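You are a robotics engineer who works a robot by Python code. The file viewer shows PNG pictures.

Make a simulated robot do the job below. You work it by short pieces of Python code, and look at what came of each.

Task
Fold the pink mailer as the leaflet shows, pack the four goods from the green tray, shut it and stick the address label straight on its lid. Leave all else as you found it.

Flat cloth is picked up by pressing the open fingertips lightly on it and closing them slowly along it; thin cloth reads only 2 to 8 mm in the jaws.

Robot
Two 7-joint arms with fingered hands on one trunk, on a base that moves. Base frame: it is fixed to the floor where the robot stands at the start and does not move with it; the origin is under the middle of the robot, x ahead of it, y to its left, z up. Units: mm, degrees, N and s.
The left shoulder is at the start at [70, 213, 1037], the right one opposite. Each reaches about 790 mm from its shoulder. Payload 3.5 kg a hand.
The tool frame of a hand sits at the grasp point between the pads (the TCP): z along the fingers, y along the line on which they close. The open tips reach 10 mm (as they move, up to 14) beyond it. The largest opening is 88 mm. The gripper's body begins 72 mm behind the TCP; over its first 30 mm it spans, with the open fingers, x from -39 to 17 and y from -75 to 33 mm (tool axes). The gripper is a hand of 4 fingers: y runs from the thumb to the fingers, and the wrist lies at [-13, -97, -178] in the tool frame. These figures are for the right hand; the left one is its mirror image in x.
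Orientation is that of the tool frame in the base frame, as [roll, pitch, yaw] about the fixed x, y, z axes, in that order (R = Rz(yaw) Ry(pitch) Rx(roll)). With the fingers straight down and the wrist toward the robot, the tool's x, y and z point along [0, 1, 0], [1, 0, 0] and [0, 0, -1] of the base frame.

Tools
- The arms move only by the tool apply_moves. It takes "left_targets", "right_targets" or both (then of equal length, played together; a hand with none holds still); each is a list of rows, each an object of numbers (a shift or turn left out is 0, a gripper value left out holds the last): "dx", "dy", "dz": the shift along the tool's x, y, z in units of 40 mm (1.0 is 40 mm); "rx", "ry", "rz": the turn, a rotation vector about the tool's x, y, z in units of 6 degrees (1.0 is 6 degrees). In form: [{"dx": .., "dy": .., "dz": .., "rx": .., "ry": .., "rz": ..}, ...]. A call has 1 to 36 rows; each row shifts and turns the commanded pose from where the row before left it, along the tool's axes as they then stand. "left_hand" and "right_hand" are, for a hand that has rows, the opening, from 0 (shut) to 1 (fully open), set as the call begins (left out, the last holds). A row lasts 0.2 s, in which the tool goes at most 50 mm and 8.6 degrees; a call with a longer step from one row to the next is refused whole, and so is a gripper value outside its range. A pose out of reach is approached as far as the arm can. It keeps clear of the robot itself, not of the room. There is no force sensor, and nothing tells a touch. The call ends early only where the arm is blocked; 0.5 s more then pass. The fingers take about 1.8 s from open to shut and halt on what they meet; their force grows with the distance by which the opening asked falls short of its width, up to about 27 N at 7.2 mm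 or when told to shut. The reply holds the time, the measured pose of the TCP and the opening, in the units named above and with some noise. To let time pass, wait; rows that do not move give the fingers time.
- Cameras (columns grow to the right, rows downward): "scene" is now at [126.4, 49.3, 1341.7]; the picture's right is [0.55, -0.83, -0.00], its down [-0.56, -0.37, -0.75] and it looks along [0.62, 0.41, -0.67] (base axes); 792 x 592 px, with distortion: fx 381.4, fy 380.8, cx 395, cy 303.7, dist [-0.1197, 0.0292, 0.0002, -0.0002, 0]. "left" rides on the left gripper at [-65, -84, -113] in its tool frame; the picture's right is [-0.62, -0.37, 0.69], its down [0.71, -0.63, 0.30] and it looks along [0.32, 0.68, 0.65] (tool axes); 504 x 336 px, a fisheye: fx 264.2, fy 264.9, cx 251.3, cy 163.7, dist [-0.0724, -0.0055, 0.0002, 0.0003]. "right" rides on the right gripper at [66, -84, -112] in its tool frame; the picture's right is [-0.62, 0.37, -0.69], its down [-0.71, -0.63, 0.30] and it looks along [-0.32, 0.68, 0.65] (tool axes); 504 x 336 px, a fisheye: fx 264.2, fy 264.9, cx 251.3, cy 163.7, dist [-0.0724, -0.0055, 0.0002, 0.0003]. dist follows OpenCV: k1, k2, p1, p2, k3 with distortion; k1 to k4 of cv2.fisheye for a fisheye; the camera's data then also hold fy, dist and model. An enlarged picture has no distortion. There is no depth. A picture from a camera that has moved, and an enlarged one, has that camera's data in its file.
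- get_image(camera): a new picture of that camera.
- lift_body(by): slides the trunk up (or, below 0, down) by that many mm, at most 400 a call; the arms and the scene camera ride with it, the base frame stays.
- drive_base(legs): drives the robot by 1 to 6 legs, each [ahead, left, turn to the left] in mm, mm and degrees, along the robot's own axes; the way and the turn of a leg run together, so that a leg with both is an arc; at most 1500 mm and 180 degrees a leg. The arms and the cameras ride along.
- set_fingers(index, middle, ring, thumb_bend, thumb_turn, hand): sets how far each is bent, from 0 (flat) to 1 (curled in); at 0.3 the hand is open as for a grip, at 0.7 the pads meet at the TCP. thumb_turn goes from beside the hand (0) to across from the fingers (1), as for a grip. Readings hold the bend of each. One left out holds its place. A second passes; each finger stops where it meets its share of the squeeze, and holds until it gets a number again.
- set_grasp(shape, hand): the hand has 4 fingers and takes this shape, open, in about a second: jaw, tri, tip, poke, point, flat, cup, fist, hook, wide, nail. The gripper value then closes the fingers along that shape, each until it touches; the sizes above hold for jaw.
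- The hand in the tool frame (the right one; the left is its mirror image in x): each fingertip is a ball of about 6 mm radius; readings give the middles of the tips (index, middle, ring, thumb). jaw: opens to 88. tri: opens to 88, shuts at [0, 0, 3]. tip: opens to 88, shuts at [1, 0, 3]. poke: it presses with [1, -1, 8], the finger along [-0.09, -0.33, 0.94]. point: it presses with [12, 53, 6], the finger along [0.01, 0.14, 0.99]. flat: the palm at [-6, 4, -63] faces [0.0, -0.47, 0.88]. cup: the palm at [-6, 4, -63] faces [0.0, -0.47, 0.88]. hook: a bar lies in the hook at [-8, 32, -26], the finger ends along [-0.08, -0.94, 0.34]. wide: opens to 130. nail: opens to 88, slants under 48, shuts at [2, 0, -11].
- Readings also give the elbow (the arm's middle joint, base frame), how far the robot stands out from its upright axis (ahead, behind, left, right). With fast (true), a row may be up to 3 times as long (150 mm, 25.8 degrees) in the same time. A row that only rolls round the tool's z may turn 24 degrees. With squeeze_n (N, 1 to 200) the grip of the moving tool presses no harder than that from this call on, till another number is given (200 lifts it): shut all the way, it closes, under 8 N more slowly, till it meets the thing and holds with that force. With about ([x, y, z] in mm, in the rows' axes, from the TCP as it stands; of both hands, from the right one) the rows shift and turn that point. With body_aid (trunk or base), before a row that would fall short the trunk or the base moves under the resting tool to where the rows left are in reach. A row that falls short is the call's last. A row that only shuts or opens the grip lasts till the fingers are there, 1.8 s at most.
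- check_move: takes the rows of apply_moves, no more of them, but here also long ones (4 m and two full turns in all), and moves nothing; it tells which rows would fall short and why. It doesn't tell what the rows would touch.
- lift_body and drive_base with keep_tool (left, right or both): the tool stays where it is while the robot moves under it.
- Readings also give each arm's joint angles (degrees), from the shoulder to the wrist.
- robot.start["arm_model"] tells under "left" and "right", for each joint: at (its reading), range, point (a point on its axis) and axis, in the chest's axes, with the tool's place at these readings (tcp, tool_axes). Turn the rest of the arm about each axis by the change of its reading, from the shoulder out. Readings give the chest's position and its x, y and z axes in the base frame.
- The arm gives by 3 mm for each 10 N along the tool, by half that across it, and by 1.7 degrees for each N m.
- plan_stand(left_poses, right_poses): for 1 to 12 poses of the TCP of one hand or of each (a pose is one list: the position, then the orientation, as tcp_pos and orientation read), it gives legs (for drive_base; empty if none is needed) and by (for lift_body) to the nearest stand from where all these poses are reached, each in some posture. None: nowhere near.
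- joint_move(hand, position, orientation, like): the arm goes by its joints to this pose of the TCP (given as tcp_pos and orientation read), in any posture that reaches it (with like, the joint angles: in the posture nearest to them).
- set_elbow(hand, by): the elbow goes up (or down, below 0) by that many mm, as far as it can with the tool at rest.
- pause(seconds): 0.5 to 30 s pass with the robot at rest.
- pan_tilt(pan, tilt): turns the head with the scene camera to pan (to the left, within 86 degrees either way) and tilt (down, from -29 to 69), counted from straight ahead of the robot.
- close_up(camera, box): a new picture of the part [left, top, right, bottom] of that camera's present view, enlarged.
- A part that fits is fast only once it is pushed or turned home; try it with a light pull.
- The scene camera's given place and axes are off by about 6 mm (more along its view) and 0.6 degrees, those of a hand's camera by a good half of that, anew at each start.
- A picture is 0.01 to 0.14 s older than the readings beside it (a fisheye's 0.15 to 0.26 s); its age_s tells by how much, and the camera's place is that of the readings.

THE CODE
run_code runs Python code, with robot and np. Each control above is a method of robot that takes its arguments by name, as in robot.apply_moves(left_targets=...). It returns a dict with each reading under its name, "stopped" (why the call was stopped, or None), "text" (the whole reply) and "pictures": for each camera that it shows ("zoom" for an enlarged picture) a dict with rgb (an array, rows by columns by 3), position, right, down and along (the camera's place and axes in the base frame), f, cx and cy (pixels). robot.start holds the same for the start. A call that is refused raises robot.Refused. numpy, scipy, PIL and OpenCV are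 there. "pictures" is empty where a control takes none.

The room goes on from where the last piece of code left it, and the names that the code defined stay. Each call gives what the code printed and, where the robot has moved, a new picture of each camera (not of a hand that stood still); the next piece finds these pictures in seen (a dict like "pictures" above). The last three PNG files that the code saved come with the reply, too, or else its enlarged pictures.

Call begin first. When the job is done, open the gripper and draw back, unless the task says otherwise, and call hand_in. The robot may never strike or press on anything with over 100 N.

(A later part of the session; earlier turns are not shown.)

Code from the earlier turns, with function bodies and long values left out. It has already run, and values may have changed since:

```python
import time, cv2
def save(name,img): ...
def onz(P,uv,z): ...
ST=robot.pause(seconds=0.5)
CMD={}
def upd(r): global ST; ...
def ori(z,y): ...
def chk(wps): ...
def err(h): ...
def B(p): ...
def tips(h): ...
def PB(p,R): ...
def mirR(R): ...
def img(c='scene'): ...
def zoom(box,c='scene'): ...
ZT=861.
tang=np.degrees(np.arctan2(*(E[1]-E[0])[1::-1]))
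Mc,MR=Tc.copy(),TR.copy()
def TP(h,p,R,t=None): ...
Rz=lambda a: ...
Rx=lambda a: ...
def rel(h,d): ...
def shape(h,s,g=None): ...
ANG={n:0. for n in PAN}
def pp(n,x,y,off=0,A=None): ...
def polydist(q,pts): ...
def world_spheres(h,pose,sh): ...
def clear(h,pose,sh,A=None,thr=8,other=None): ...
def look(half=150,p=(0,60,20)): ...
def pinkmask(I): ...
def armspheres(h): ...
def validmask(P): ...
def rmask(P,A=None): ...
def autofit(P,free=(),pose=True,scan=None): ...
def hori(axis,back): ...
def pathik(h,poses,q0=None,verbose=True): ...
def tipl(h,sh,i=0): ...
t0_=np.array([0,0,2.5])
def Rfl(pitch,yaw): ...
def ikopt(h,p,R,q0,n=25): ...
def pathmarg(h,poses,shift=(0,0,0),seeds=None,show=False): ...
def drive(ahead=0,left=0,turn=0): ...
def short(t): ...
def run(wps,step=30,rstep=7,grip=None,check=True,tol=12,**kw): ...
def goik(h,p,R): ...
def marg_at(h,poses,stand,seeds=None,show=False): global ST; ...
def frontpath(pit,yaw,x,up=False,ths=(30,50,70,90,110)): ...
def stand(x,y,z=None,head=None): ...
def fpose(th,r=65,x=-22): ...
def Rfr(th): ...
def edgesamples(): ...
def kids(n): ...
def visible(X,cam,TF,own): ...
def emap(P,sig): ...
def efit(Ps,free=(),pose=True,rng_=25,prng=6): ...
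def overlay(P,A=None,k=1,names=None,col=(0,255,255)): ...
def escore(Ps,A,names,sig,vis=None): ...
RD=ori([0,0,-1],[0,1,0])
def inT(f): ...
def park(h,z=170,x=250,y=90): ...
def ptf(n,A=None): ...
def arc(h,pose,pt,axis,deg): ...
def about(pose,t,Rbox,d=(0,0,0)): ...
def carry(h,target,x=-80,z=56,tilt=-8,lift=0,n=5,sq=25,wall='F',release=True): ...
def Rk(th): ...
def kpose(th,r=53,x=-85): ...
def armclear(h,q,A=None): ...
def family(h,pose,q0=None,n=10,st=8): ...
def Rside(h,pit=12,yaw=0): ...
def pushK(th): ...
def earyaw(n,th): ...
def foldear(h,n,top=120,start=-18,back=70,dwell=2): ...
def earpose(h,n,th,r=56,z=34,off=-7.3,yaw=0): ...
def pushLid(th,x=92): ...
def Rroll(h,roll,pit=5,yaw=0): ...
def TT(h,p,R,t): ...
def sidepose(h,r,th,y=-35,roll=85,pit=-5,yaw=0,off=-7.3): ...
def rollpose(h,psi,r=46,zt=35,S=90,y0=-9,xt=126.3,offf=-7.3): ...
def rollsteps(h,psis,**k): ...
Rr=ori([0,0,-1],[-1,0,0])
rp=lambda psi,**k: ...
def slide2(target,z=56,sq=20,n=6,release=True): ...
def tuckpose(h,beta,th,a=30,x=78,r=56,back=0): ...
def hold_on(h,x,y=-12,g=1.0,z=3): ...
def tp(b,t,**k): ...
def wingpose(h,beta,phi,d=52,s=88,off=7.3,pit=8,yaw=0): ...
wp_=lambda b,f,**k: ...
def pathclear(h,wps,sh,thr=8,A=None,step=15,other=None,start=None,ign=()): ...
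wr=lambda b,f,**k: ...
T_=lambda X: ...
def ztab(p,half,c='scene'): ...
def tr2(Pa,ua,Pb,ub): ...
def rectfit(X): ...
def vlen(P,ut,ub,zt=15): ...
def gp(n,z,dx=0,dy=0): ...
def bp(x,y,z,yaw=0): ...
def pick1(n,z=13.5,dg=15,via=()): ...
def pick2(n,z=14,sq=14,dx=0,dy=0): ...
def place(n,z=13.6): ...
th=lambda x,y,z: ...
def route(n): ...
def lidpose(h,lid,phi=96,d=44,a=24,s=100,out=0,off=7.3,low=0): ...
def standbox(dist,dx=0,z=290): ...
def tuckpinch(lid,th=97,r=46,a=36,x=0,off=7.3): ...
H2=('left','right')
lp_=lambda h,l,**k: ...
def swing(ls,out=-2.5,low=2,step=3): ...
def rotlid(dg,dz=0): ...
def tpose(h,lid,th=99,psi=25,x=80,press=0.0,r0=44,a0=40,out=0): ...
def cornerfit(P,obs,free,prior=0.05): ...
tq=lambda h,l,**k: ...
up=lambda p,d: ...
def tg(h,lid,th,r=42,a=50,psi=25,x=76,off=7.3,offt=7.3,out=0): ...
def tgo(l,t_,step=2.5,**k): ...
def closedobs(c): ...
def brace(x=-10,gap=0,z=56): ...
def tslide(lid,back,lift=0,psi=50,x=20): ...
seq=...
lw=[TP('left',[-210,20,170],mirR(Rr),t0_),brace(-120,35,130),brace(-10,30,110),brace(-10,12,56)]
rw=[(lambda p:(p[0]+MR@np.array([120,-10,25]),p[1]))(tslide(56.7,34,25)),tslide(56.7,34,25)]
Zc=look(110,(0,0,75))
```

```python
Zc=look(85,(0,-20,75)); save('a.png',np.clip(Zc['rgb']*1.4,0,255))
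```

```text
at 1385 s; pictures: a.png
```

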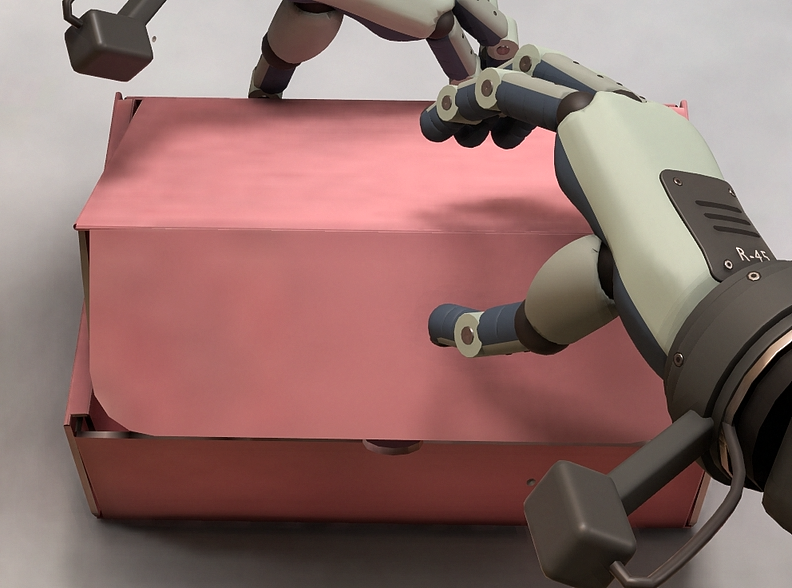

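```python
obs=[(('SL',-117.5,-77.5,-1.1),(96,517)),(('SR',117.5,-77.5,-1.1),(692,527)),(('SL',-195.5,-77.5,-1.1),(64,424)),(('SL',-195.5,77.5,-1.1),(117,92)),(('SR',195.5,77.5,-1.1),(686,101)),
(('Lid',-107.5,302,-1.1),(None,228)),(('Lid',50,302,-1.1),(None,233)),(('Lid',-60,153,-1.1),(None,98)),(('F',-105,-153,-1.1),(None,437))]
cornerfit(Zc,obs,['K','Lid','F']); L0=ANG['Lid']
h='right'
run({h:[tslide(L0,32,3)]},step=6); print(tips(h),err(h)[0])
run({h:[tslide(L0,15,3)]},step=3); print(tips(h)[[2,3]],err(h)[0],err('left')[0])
run({h:[tslide(L0,0,2.5)]},step=3); print(tips(h)[[2,3]],err(h)[0],err('left')[0])
ANG.update(T=102)
Zc=look(85,(0,-20,75)); save('a.png',np.clip(Zc['rgb']*1.4,0,255)); save('b.png',overlay(Zc))
```

```text
pose [ 34.7 139.4   6.1] {'K': np.float64(91.0), 'Lid': np.float64(55.1), 'F': np.float64(86.9)} res [-0.2  0.7  0.2  0.4  0.6 -0.5 -1.1 -0.1  0.4 -0.9 -1.   1.  -0.   0.   0.  -0.1  0. ]
[[ 15.1 -35.3 173.5]
 [ 27.  -31.4 164.8]
 [ 38.5 -27.7 159.1]
 [ 18.6 -93.2 142.9]] [-1.  -0.4 -0.4]
[[ 38.8 -13.4 149.6]
 [ 19.4 -80.1 134.1]] [-0.6 -0.2 -0.2] [-0.1 -2.9  0.4]
[[ 38.6  -2.8 141. ]
 [ 20.1 -68.5 125.5]] [-0.7 -1.8  0.1] [-0.4 -2.8  0.4]
at 1394 s; pictures: scene, right, left, a.png, b.png
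```

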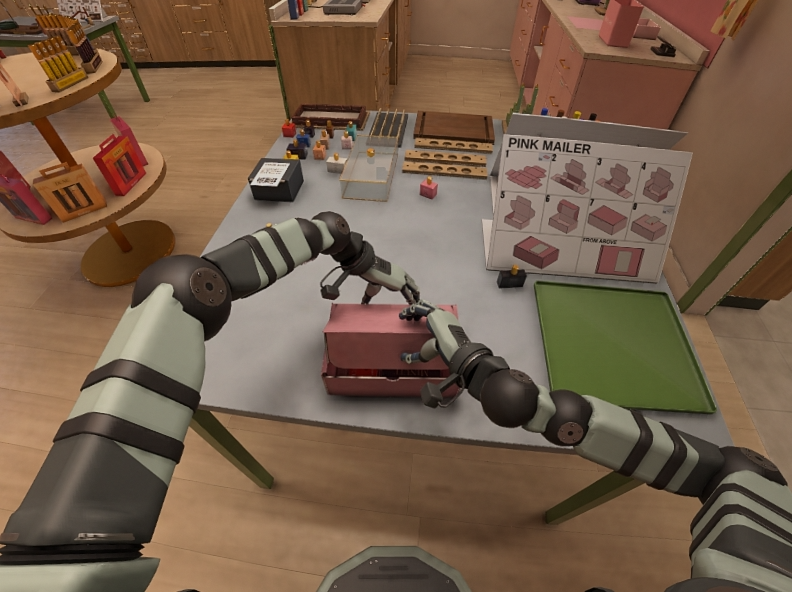

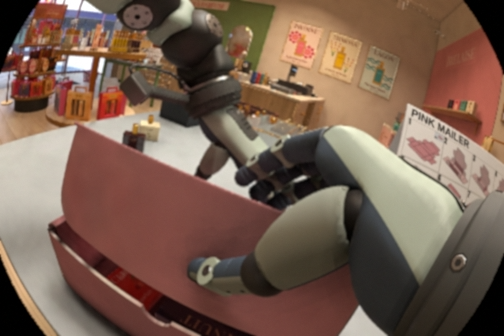

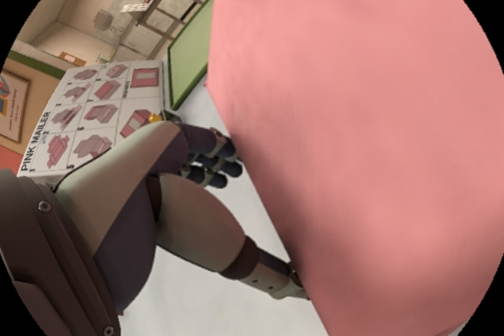

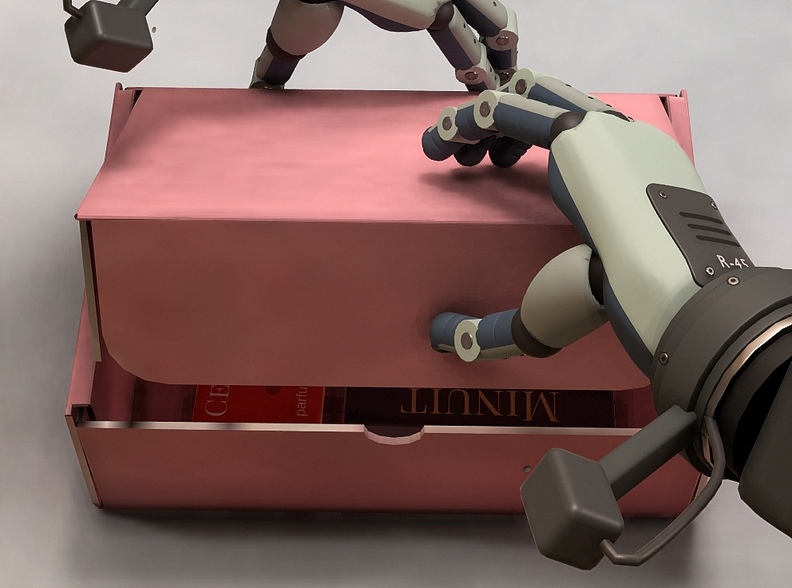

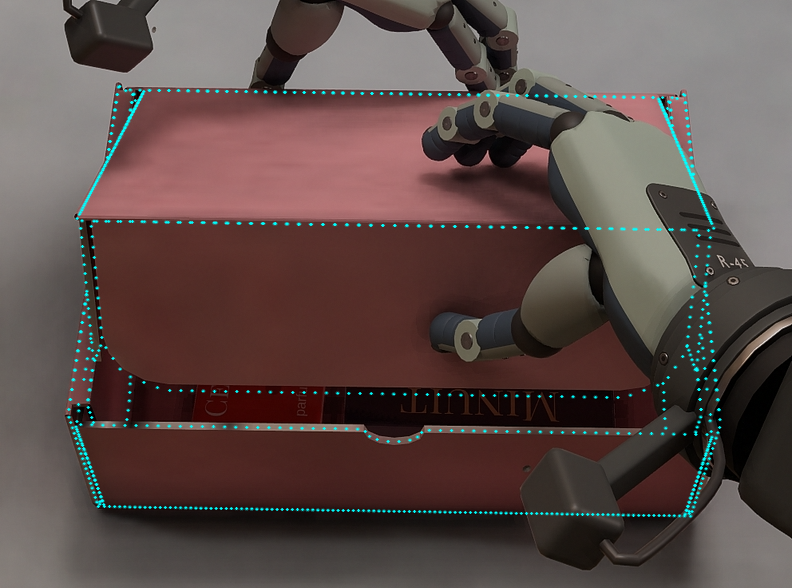

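```python
run({h:[tslide(L0+1,-1,-1),tslide(59,-1,-2),tslide(63,-1,-2)]},step=2.5,rstep=1.5); print(tips(h)[[2,3]],err(h)[0],err('left')[0])
Zc=look(85,(0,-20,75)); save('a.png',np.clip(Zc['rgb']*1.4,0,255))
run({h:[tslide(66,-1,-2),tslide(69,-1,-2)]},step=2.5,rstep=1.5); print(tips(h)[[2,3]],err(h)[0],err('left')[0])
ANG.update(Lid=68,T=103)
Zc=look(85,(0,-20,75)); save('b.png',np.clip(Zc['rgb']*1.4,0,255))
```

```text
[[ 39.6 -10.2 125.4]
 [ 20.9 -73.2 101.6]] [ 0.3 -0.2 -0. ] [ 0.1 -2.9  0.6]
[[ 39.  -14.5 117.7]
 [ 18.7 -74.4  86.6]] [-0.7 -0.5  0.5] [ 0.2 -2.8  0.6]
at 1400 s; pictures: scene, right, left, a.png, b.png
```

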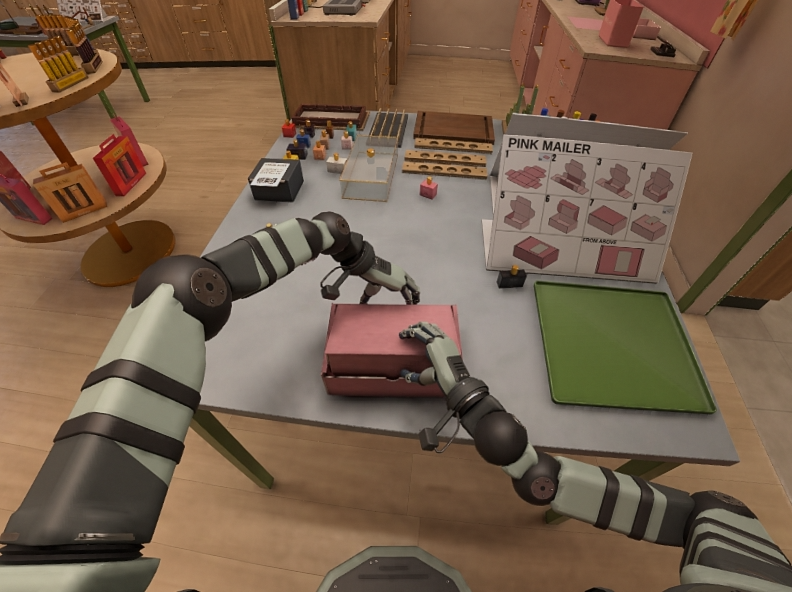

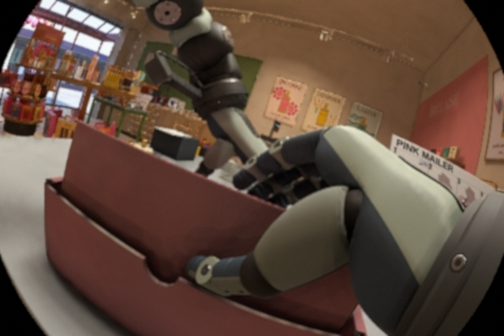

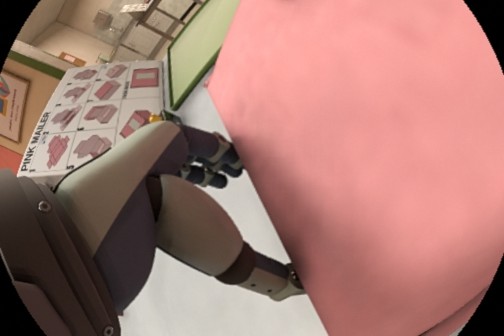

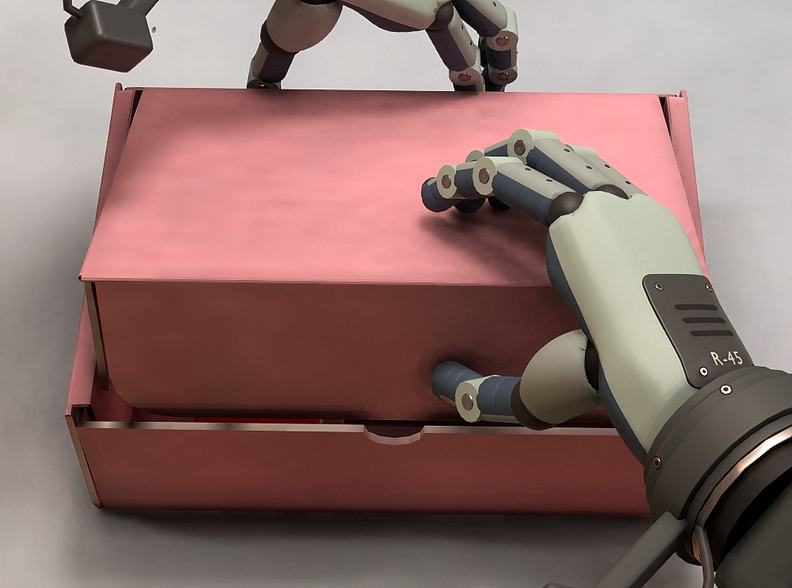

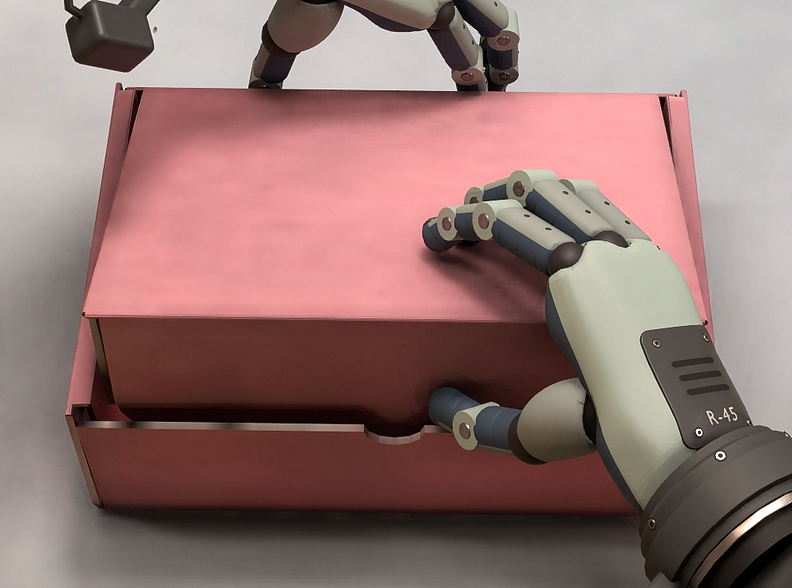

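```python
ring=np.array([-23,33.2,0.6])
p1=about(CMD[h],ring,Rx(-10),(0,-3,1)); p2=about(CMD[h],ring,Rx(-27),(0,-5,1.5))
print(short(chk({h:[p1,p2]})))
run({h:[p1,p2]},step=3,rstep=3); upd(robot.set_fingers(hand=h,thumb_bend=0.2)); print(tips(h),err(h)[0])
Zc=look(85,(0,-20,75)); save('a.png',np.clip(Zc['rgb']*1.4,0,255))
```

```text
every row is in reach
[[  14.6  -23.3  132.5]
 [  25.7  -21.7  124.1]
 [  38.6  -18.3  118.4]
 [  25.9 -109.4  113.3]] [-0.9  0.7 -0.2]
at 1404 s; pictures: scene, right, left, a.png
```

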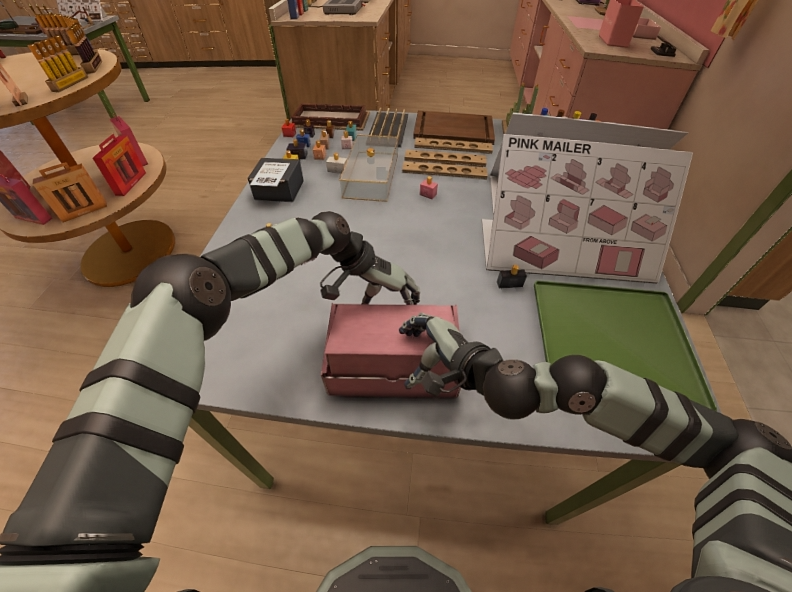

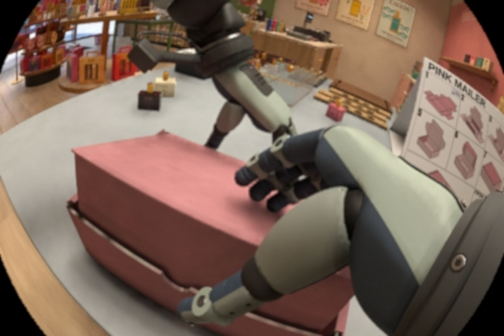

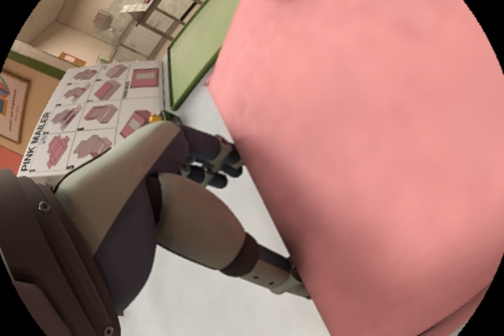

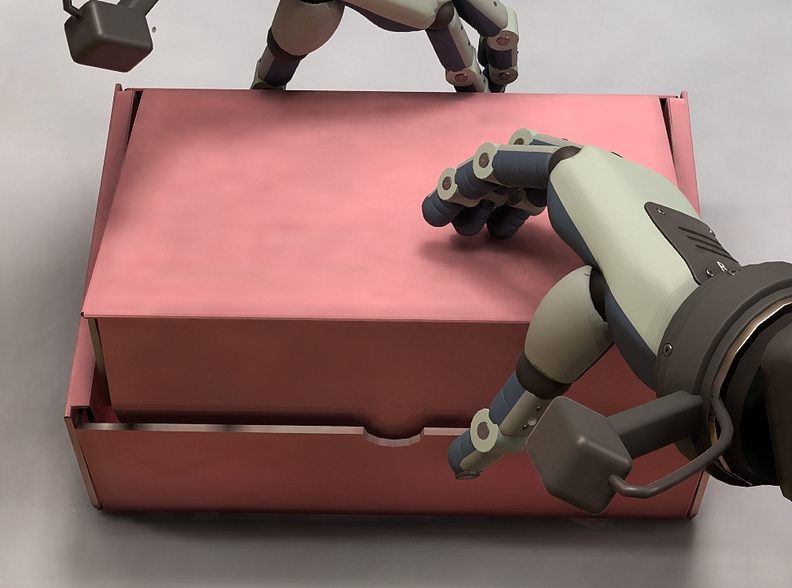

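```python
Rp=MR.T@CMD[h][1]
def ringat(beta,s=101,x=38.5):
    b=np.radians(beta); p=np.array([x,75.6,77.7])+s*np.array([0,-np.sin(b),np.cos(b)])+7.1*np.array([0,np.cos(b),np.sin(b)])
    return TP(h,p,Rp,ring)
print(B(ringat(70)[0]),B(CMD[h][0]))
for b in (76,82,86,90):
    run({h:[ringat(b)]},step=2.5); print(b,tips(h)[:3].ravel(),err(h)[0])
Zc=look(85,(0,-20,75)); save('a.png',np.clip(Zc['rgb']*1.4,0,255))
```

```text
[ 21.3 -52.5 127.1] [ 22.1 -55.2 125.9]
76 [ 15.1 -24.2 125.   26.1 -22.6 116.6  39.1 -20.5 111.4] [0.4 0.8 0.9]
82 [ 13.9 -27.7 116.3  24.9 -26.2 107.9  37.  -23.4 103.5] [-1.   0.1  2.5]
86 [ 13.1 -29.6 107.7  24.1 -28.   99.3  37.1 -24.5  93.2] [-1.7 -0.6  0.9]
90 [ 14.2 -30.3 100.7  25.2 -28.7  92.3  38.2 -25.2  86.2] [-0.6 -0.5  1. ]
at 1408 s; pictures: scene, right, a.png
```

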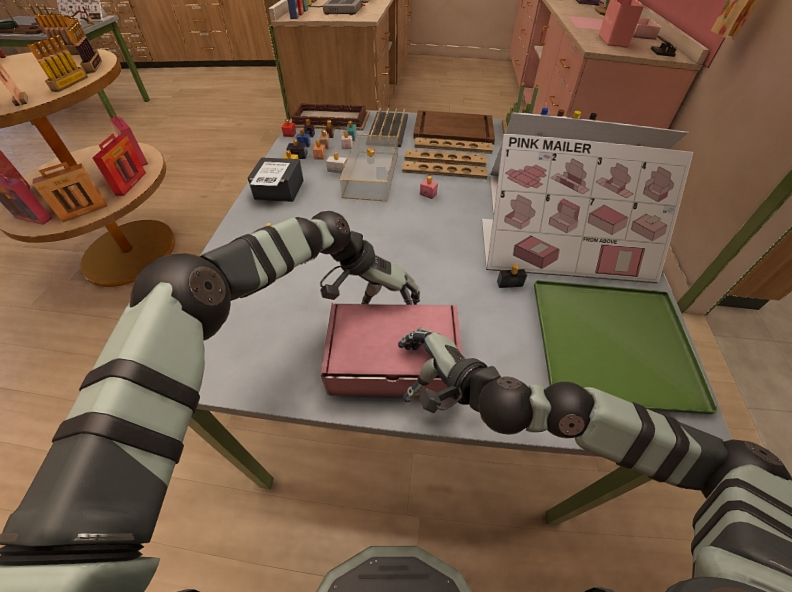

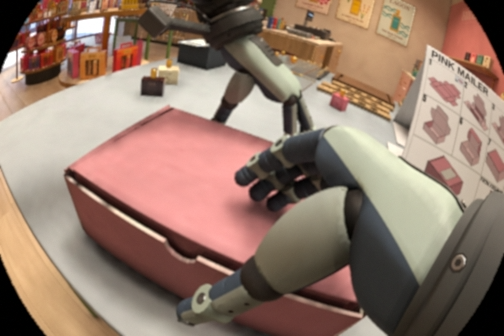

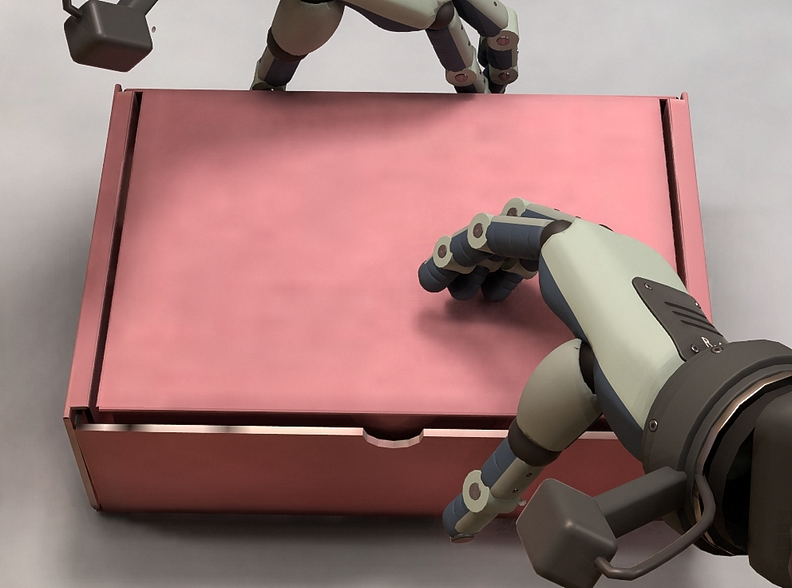

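```python
for b in (91.5,93):
    run({h:[ringat(b)]},step=1.5); run({h:[CMD[h]]}); print(b,tips(h)[:3].ravel(),err(h)[0])
upd(robot.pause(seconds=8))
Zp=look(85,(0,-20,75)); save('a.png',np.clip(Zp['rgb']*1.4,0,255))
run({h:[ringat(88),ringat(84)]},step=1.2); run({h:[rel(h,[0,0,30])]},step=8)
run({'left':[rel('left',[0,15,0]),rel('left',[0,25,70]),rel('left',[-230,0,110])]},step=15)
run({h:[rel(h,[200,0,30])]},step=25)
Zc=look(85,(0,-20,75)); save('b.png',np.clip(Zc['rgb']*1.4,0,255)); print(ST['time'])
```

```text
91.5 [ 13.5 -29.1  98.7  24.5 -27.6  90.3  36.6 -23.7  85.5] [-1.3  0.8  1.6]
93 [ 14.1 -31.2  97.1  25.1 -29.6  88.7  37.2 -27.2  82.3] [-0.7 -1.2  2.7]
1429.7
at 1430 s; pictures: scene, right, left, a.png, b.png
```

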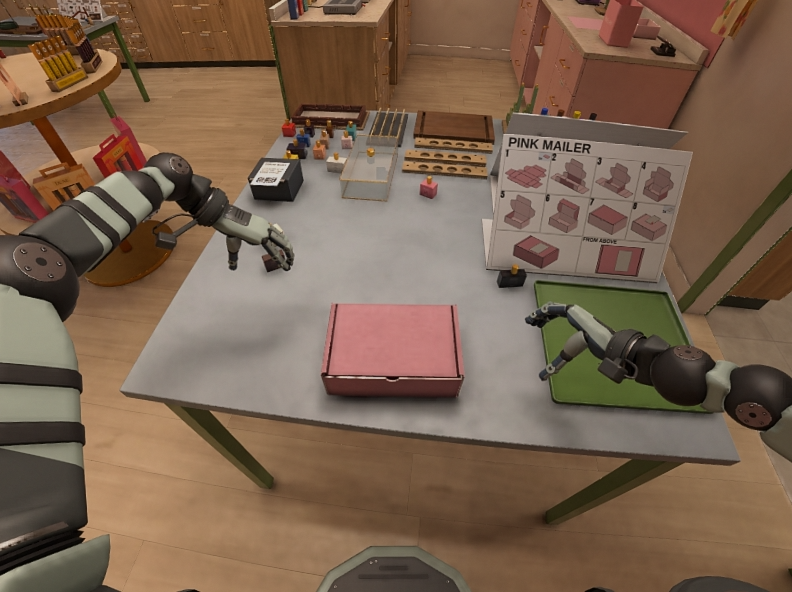

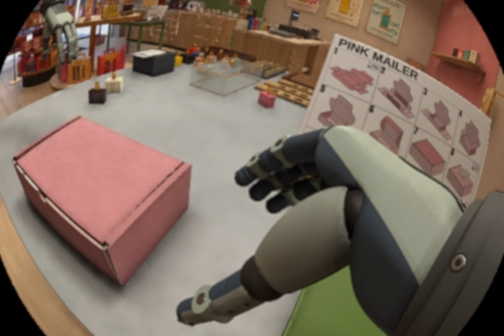

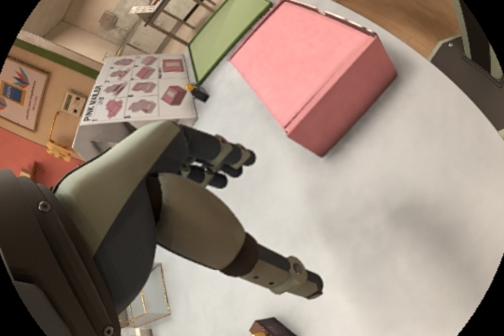

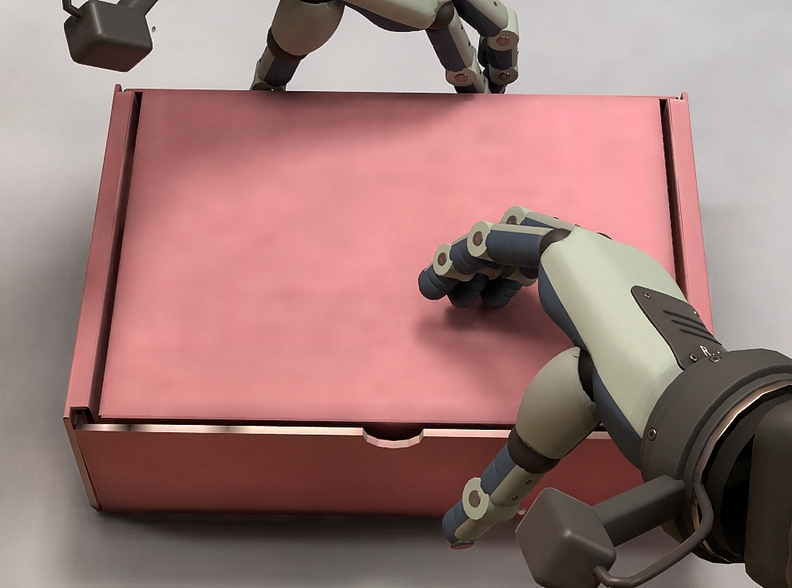

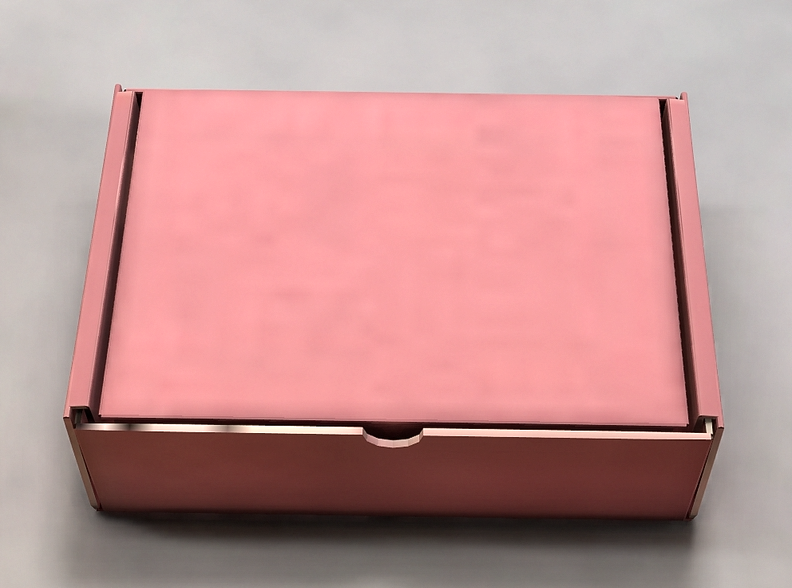

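```python
run({'left':[TT('left',[-400,100,190],mirR(Rr),t0_)]},step=30)
P=img('scene')
Za=zoom([560,215,690,285],'scene'); save('a.png',np.clip(Za['rgb']*1.3,0,255))
Zb=zoom([490,140,700,290],'scene'); save('b.png',np.clip(Zb['rgb']*1.3,0,255))
Zl1=zoom([215,132,347,230],'scene'); save('c.png',np.clip(Zl1['rgb']*1.2,0,255))
```

```text
at 1432 s; pictures: scene, left, a.png, b.png, c.png
```

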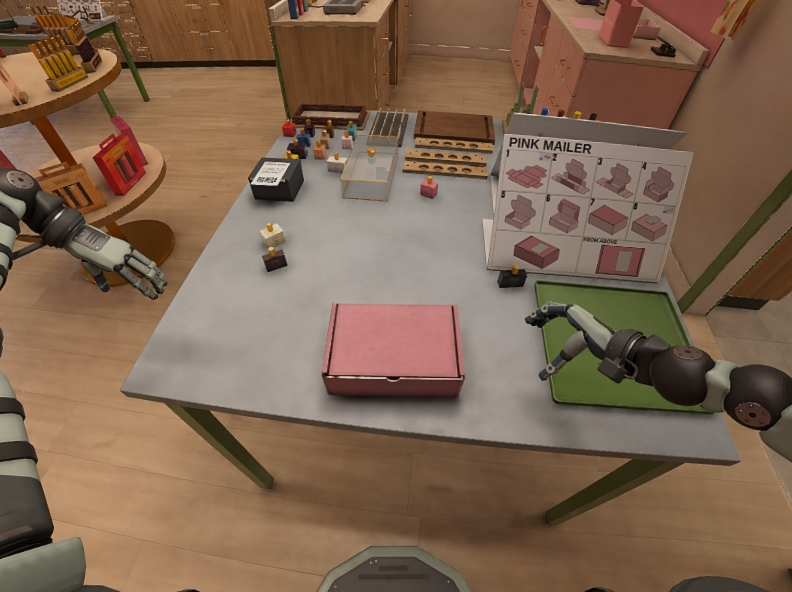

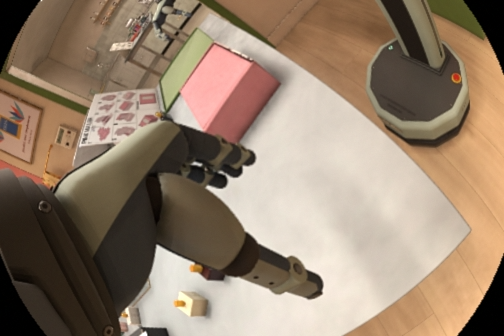

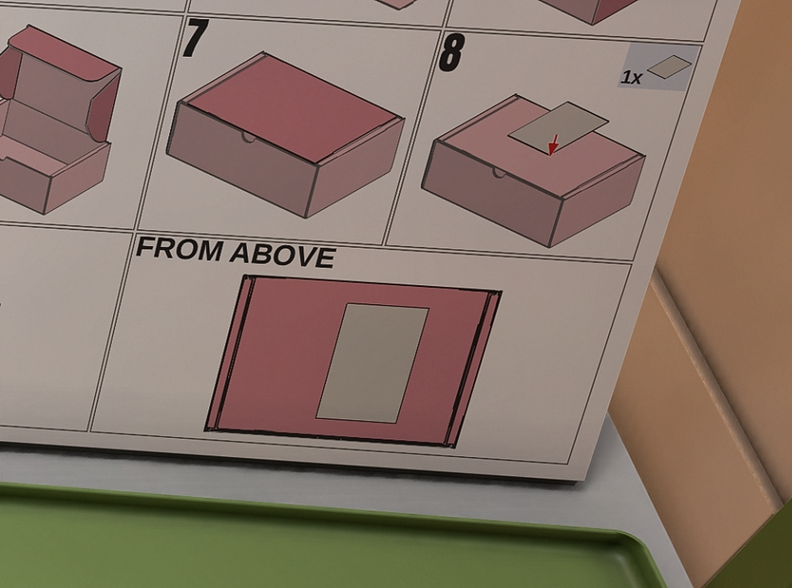

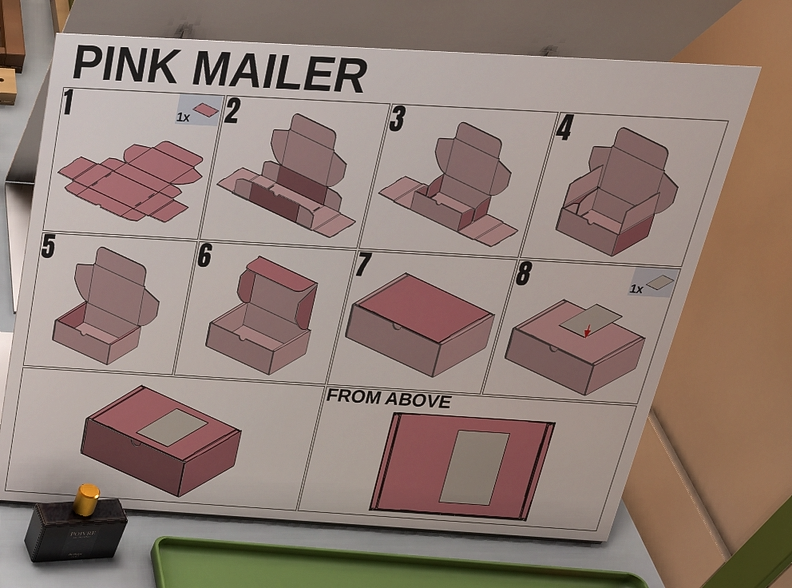

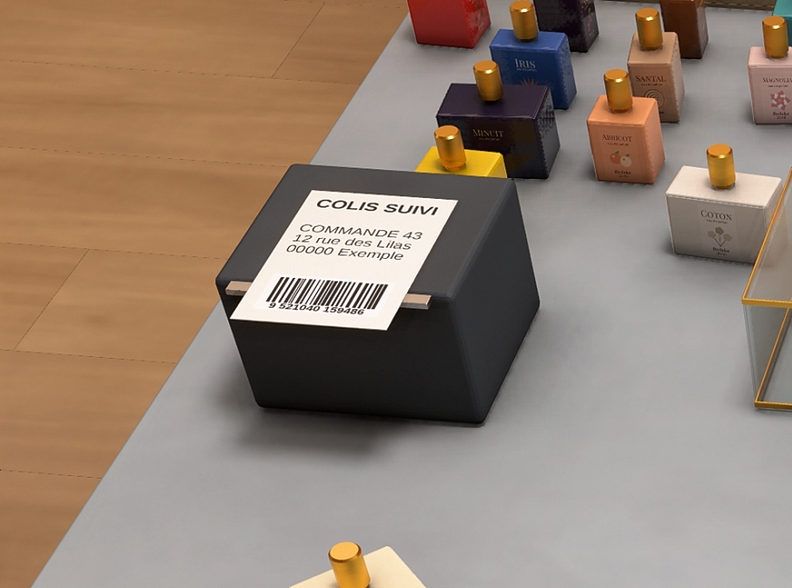

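```python
Hm=cv2.getPerspectiveTransform(np.float32([[244,275],[502,291],[456,447],[205,430]]),np.float32([[-118.6,77.5],[118.6,77.5],[118.6,-77.5],[-118.6,-77.5]]))
print(cv2.perspectiveTransform(np.float32([[[347,303],[429,308],[398,423],[316,418]]]),Hm)[0])
LC1=[(311,190),(457,200),(388,331),(230,318)]
for z in (76,81,86): X=T_(onz(Zl1,LC1,ZT+z)); print(z,X[:,:2].round(1).tolist(),rectfit(X))
print(T_(onz(Zl1,[(258,407),(486,427),(541,310)],ZT)))
obs=closedobs([(96,511),(692,520),(64,417),(724,428),(117,85),(686,93)])+[(('Lid',-107.5,302,-1.1),(None,415)),(('Lid',107.5,302,-1.1),(None,424)),(('Lid',0,153,-1.1),(None,93)),(('F',-105,-153,-1.1),(None,431)),(('F',105,-153,-1.1),(None,439))]
ANG.update(Lid=90,T=88,WL=89,WR=89); cornerfit(Zc,obs,['K','Lid','F']); print(pp('Lid',0,153,-1.1),pp('Lid',0,302,-1.1))
print(ST['stands out'])
```

```text
[[-18.1  56.8]
 [ 57.4  56.9]
 [ 58.9 -57.5]
 [-18.1 -57.9]]
76 [[-404.5, 687.9], [-329.1, 688.3], [-327.3, 574.5], [-404.0, 575.2]] (array([-366.3,  631.5]), np.float64(76.0), np.float64(-0.1), np.float64(113.3), np.float64(-89.4))
81 [[-400.2, 679.8], [-325.5, 680.2], [-323.8, 567.3], [-399.8, 568.1]] (array([-362.3,  623.8]), np.float64(75.4), np.float64(-0.1), np.float64(112.3), np.float64(-89.4))
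86 [[-396.0, 671.6], [-321.9, 672.0], [-320.2, 560.2], [-395.5, 560.9]] (array([-358.4,  616.2]), np.float64(74.7), np.float64(-0.1), np.float64(111.3), np.float64(-89.4))
[[-426.2  610.2    0. ]
 [-306.6  608.7    0. ]
 [-307.1  712.4    0. ]]
pose [ 35.  138.4   6.1] {'K': np.float64(90.7), 'Lid': np.float64(91.5), 'F': np.float64(86.8)} res [-0.6  0.3  0.9  0.8  0.1 -0.2  0.  -1.  -1.5 -0.1  1.  -0.1 -0.   0.   0.  -0.5  0.5 -0.   0.1 -0. ]
[ 0.  75.6 78.8] [  0.  -73.3  73.1]
[599.0, 265.0, 584.0, 573.0]
at 1432 s; pictures: none, as the robot has not moved
```

```python
def RU(p=0,yaw=0): return Rz(yaw)@Rx(-p)@ori([0,1,0],[0,0,-1])
print(RU(20))
pick=[inT(lambda:PB(q,RU(p))) for q,p in [([-364,510,82],0),([-364,588,80],0),([-364,530,120],0)]]
plc=[PB([20,-70,170],RU(15)),PB([20,-40,103],RU(18)),PB([20,-110,90],RU(18))]
sd=lambda h:[np.array(x,float) for x in ([150,60,-38,110,-43,-65,66],[100,30,60,100,30,-40,-150],[100,30,60,100,30,-40,150],[60,20,20,100,0,40,150],[60,20,20,100,0,40,-150],[120,60,40,100,40,-60,100],[120,60,40,100,40,-60,-100])]
import time; t1=time.time()
for h_ in ('right',):
  for st in [(-750,300,290,-70),(-750,450,290,-90),(-720,200,290,-50),(-750,450,180,-90),(-750,550,290,-90),(-750,300,380,-70)]:
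    print(h_,st,marg_at(h_,pick,st,seeds=sd(h_)))
  for st in [(-150,-330,290,-45),(-250,-300,290,-60),(-150,-330,180,-45),(-100,-380,290,-25),(-150,-400,290,0),(-300,-300,290,-45),(-150,-330,380,-45)]:
    print(h_,'place',st,marg_at(h_,plc,st,seeds=sd(h_)))
print(time.time()-t1)
```

```text
[[ 1.   0.   0. ]
 [ 0.  -0.3  0.9]
 [ 0.  -0.9 -0.3]]
right (-750, 300, 290, -70) 22
right (-750, 450, 290, -90) 22
right (-720, 200, 290, -50) 18
right (-750, 450, 180, -90) 19
right (-750, 550, 290, -90) 17
right (-750, 300, 380, -70) 30
right place (-150, -330, 290, -45) 22
right place (-250, -300, 290, -60) 22
right place (-150, -330, 180, -45) 17
right place (-100, -380, 290, -25) 3
right place (-150, -400, 290, 0) -17
right place (-300, -300, 290, -45) 25
right place (-150, -330, 380, -45) 24
6.08107590675354
at 1432 s; pictures: none, as the robot has not moved
```

```python
def RP(h,ahead,side,z,R):
    "pose in the robot's own frame (x right, y ahead), z above the table"
    c_=T_(ST['chest position']); hd=ST['robot x, y, heading'][2]-tang-90; s=1 if h=='right' else -1
    p=np.r_[c_[:2],0]+Rz(hd)@np.array([s*side,ahead,z]); return inT(lambda:PB(p,Rz(hd)@(R if s>0 else mirR(R))))
Rtr=Rz(35)@Rx(20)@RD
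tv={h_:[RP(h_,520,230,220,Rtr)] for h_ in H2}
print(short(chk(tv)))
shape('right','jaw',0.5)
run(tv,step=30,grip={'left':0.5}); print(ST['stands out'])
upd(robot.pan_tilt(pan=80,tilt=38)); P=img('scene'); save('a.png',P['rgb']); Pl=P
upd(robot.pan_tilt(pan=40,tilt=38)); P=img('scene'); save('b.png',P['rgb'])
```

```text
every row is in reach
[574.0, 265.0, 482.0, 558.0]
at 1441 s; pictures: scene, right, left, a.png, b.png
```

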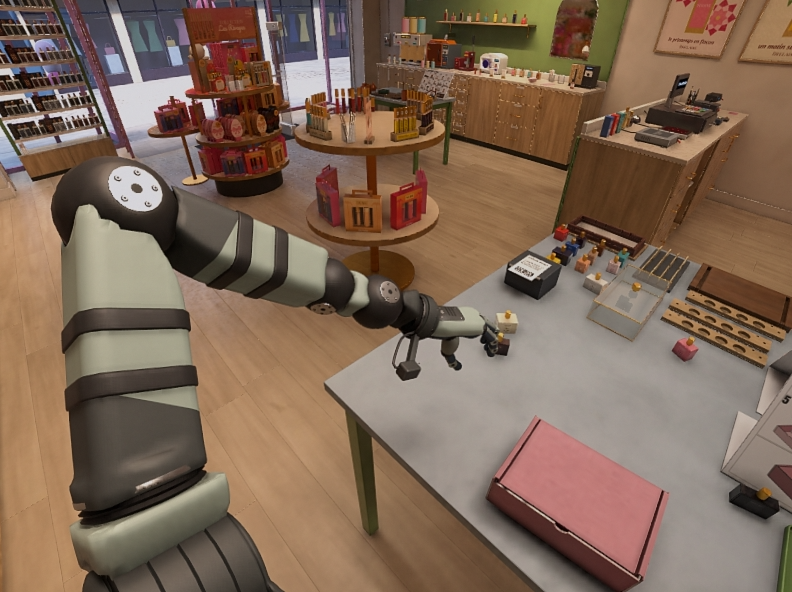

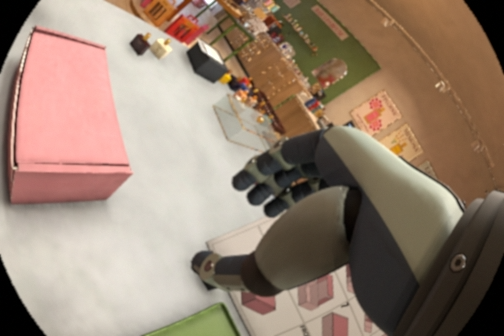

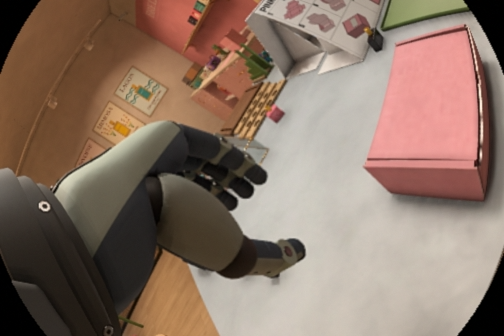

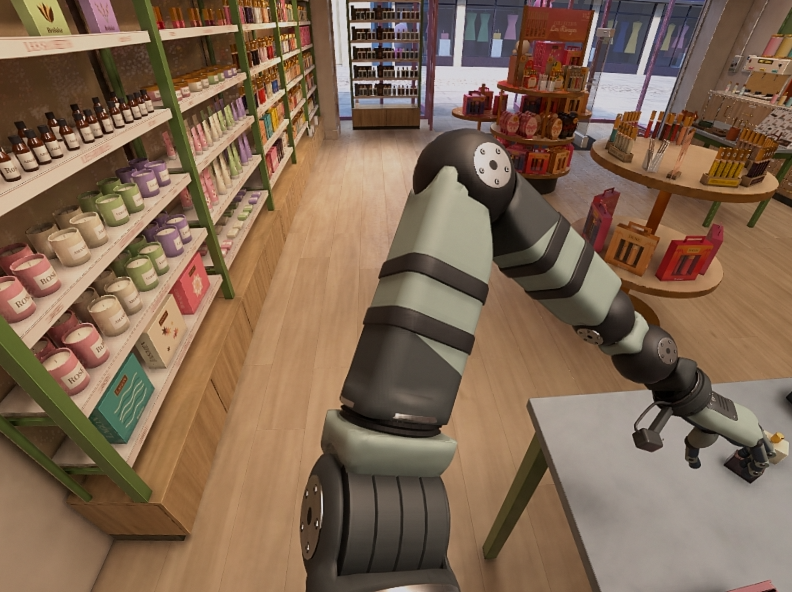

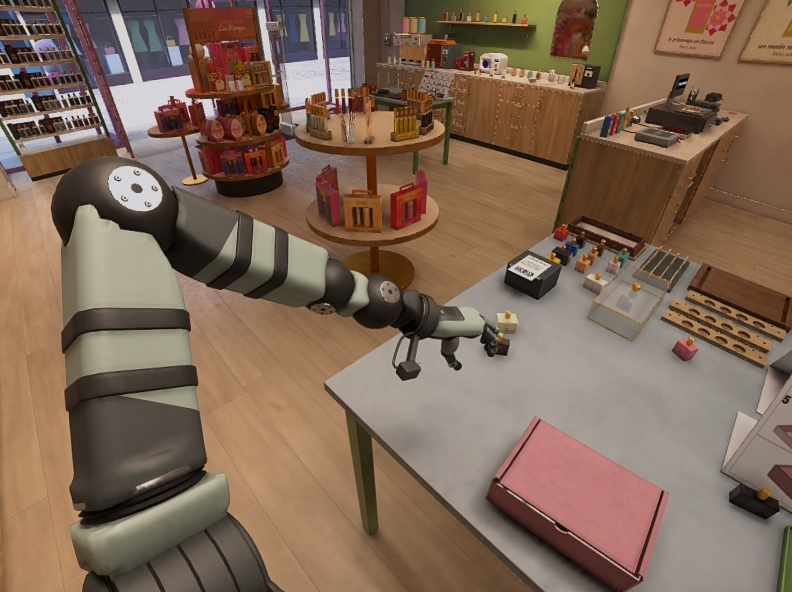

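```python
print('shelf foot',T_(onz(Pl,[(185,540),(255,320),(295,190)],0)))
print('round table foot',T_(onz(P,[(378,272),(415,275),(345,272)],0)))
for z in (400,450,500): print(z,T_(onz(P,[(306,212),(439,210),(372,246)],z))[:,:2].round().tolist())
print(T_(ST['chest position']),ST['robot x, y, heading'],T_([*ST['robot x, y, heading'][:2],0]))
```

```text
shelf foot [[ -517.9 -1078.8  -861. ]
 [-1781.  -1081.8  -861. ]
 [-3849.6 -1155.8  -861. ]]
round table foot [[-1701.2  1192.2  -861. ]
 [-1495.6  1358.   -861. ]
 [-1861.9  1020.5  -861. ]]
400 [[-2137.0, 933.0], [-1537.0, 1616.0], [-1476.0, 963.0]]
450 [[-2041.0, 880.0], [-1468.0, 1533.0], [-1409.0, 909.0]]
500 [[-1945.0, 827.0], [-1398.0, 1449.0], [-1342.0, 855.0]]
[  97.7 -371.8  346.2] [1384.0, -430.7, 122.1] [  98.4 -372.7 -861. ]
at 1441 s; pictures: none, as the robot has not moved
```

```python
stand(-800,-330,370,-72)
stand(-755,310,None,None)
print(short(chk({'left':[RP('left',400,520,240,Rz(-10)@Rx(20)@RD)]})))
upd(robot.pan_tilt(pan=25,tilt=50))
```

```text
stand [-803.3 -330.8  369.1] -73.3
stand [-753.6  306.3  368.2] -73.7
every row is in reach
at 1457 s; pictures: scene, right, left
```

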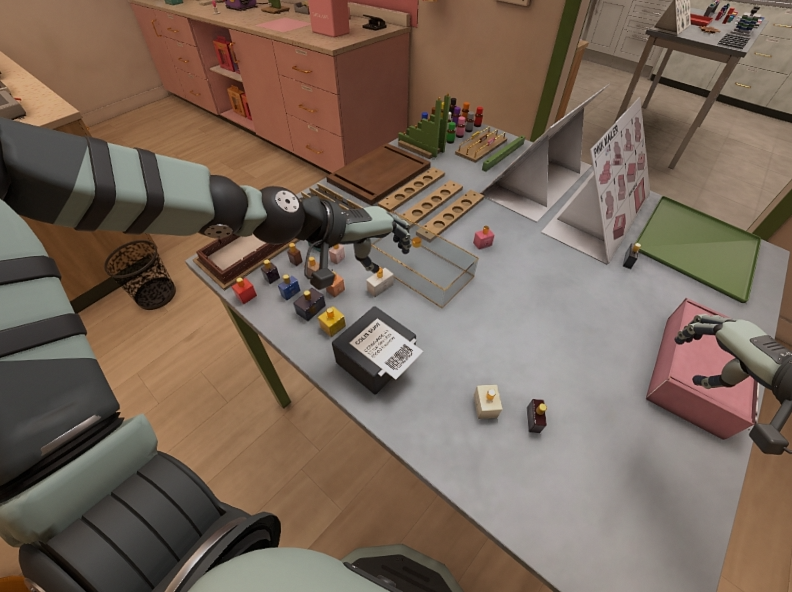

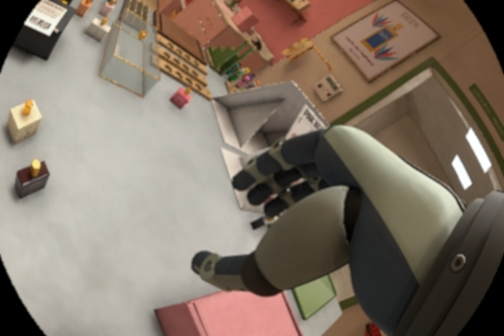

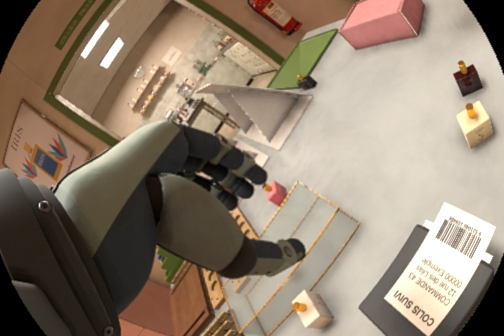

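```python
Zl2=ztab((-364,620,70),66); save('a.png',Zl2['rgb'])
Zb2=ztab((-330,480,40),130); save('b.png',Zb2['rgb'])
```

```text
at 1457 s; pictures: a.png, b.png
```

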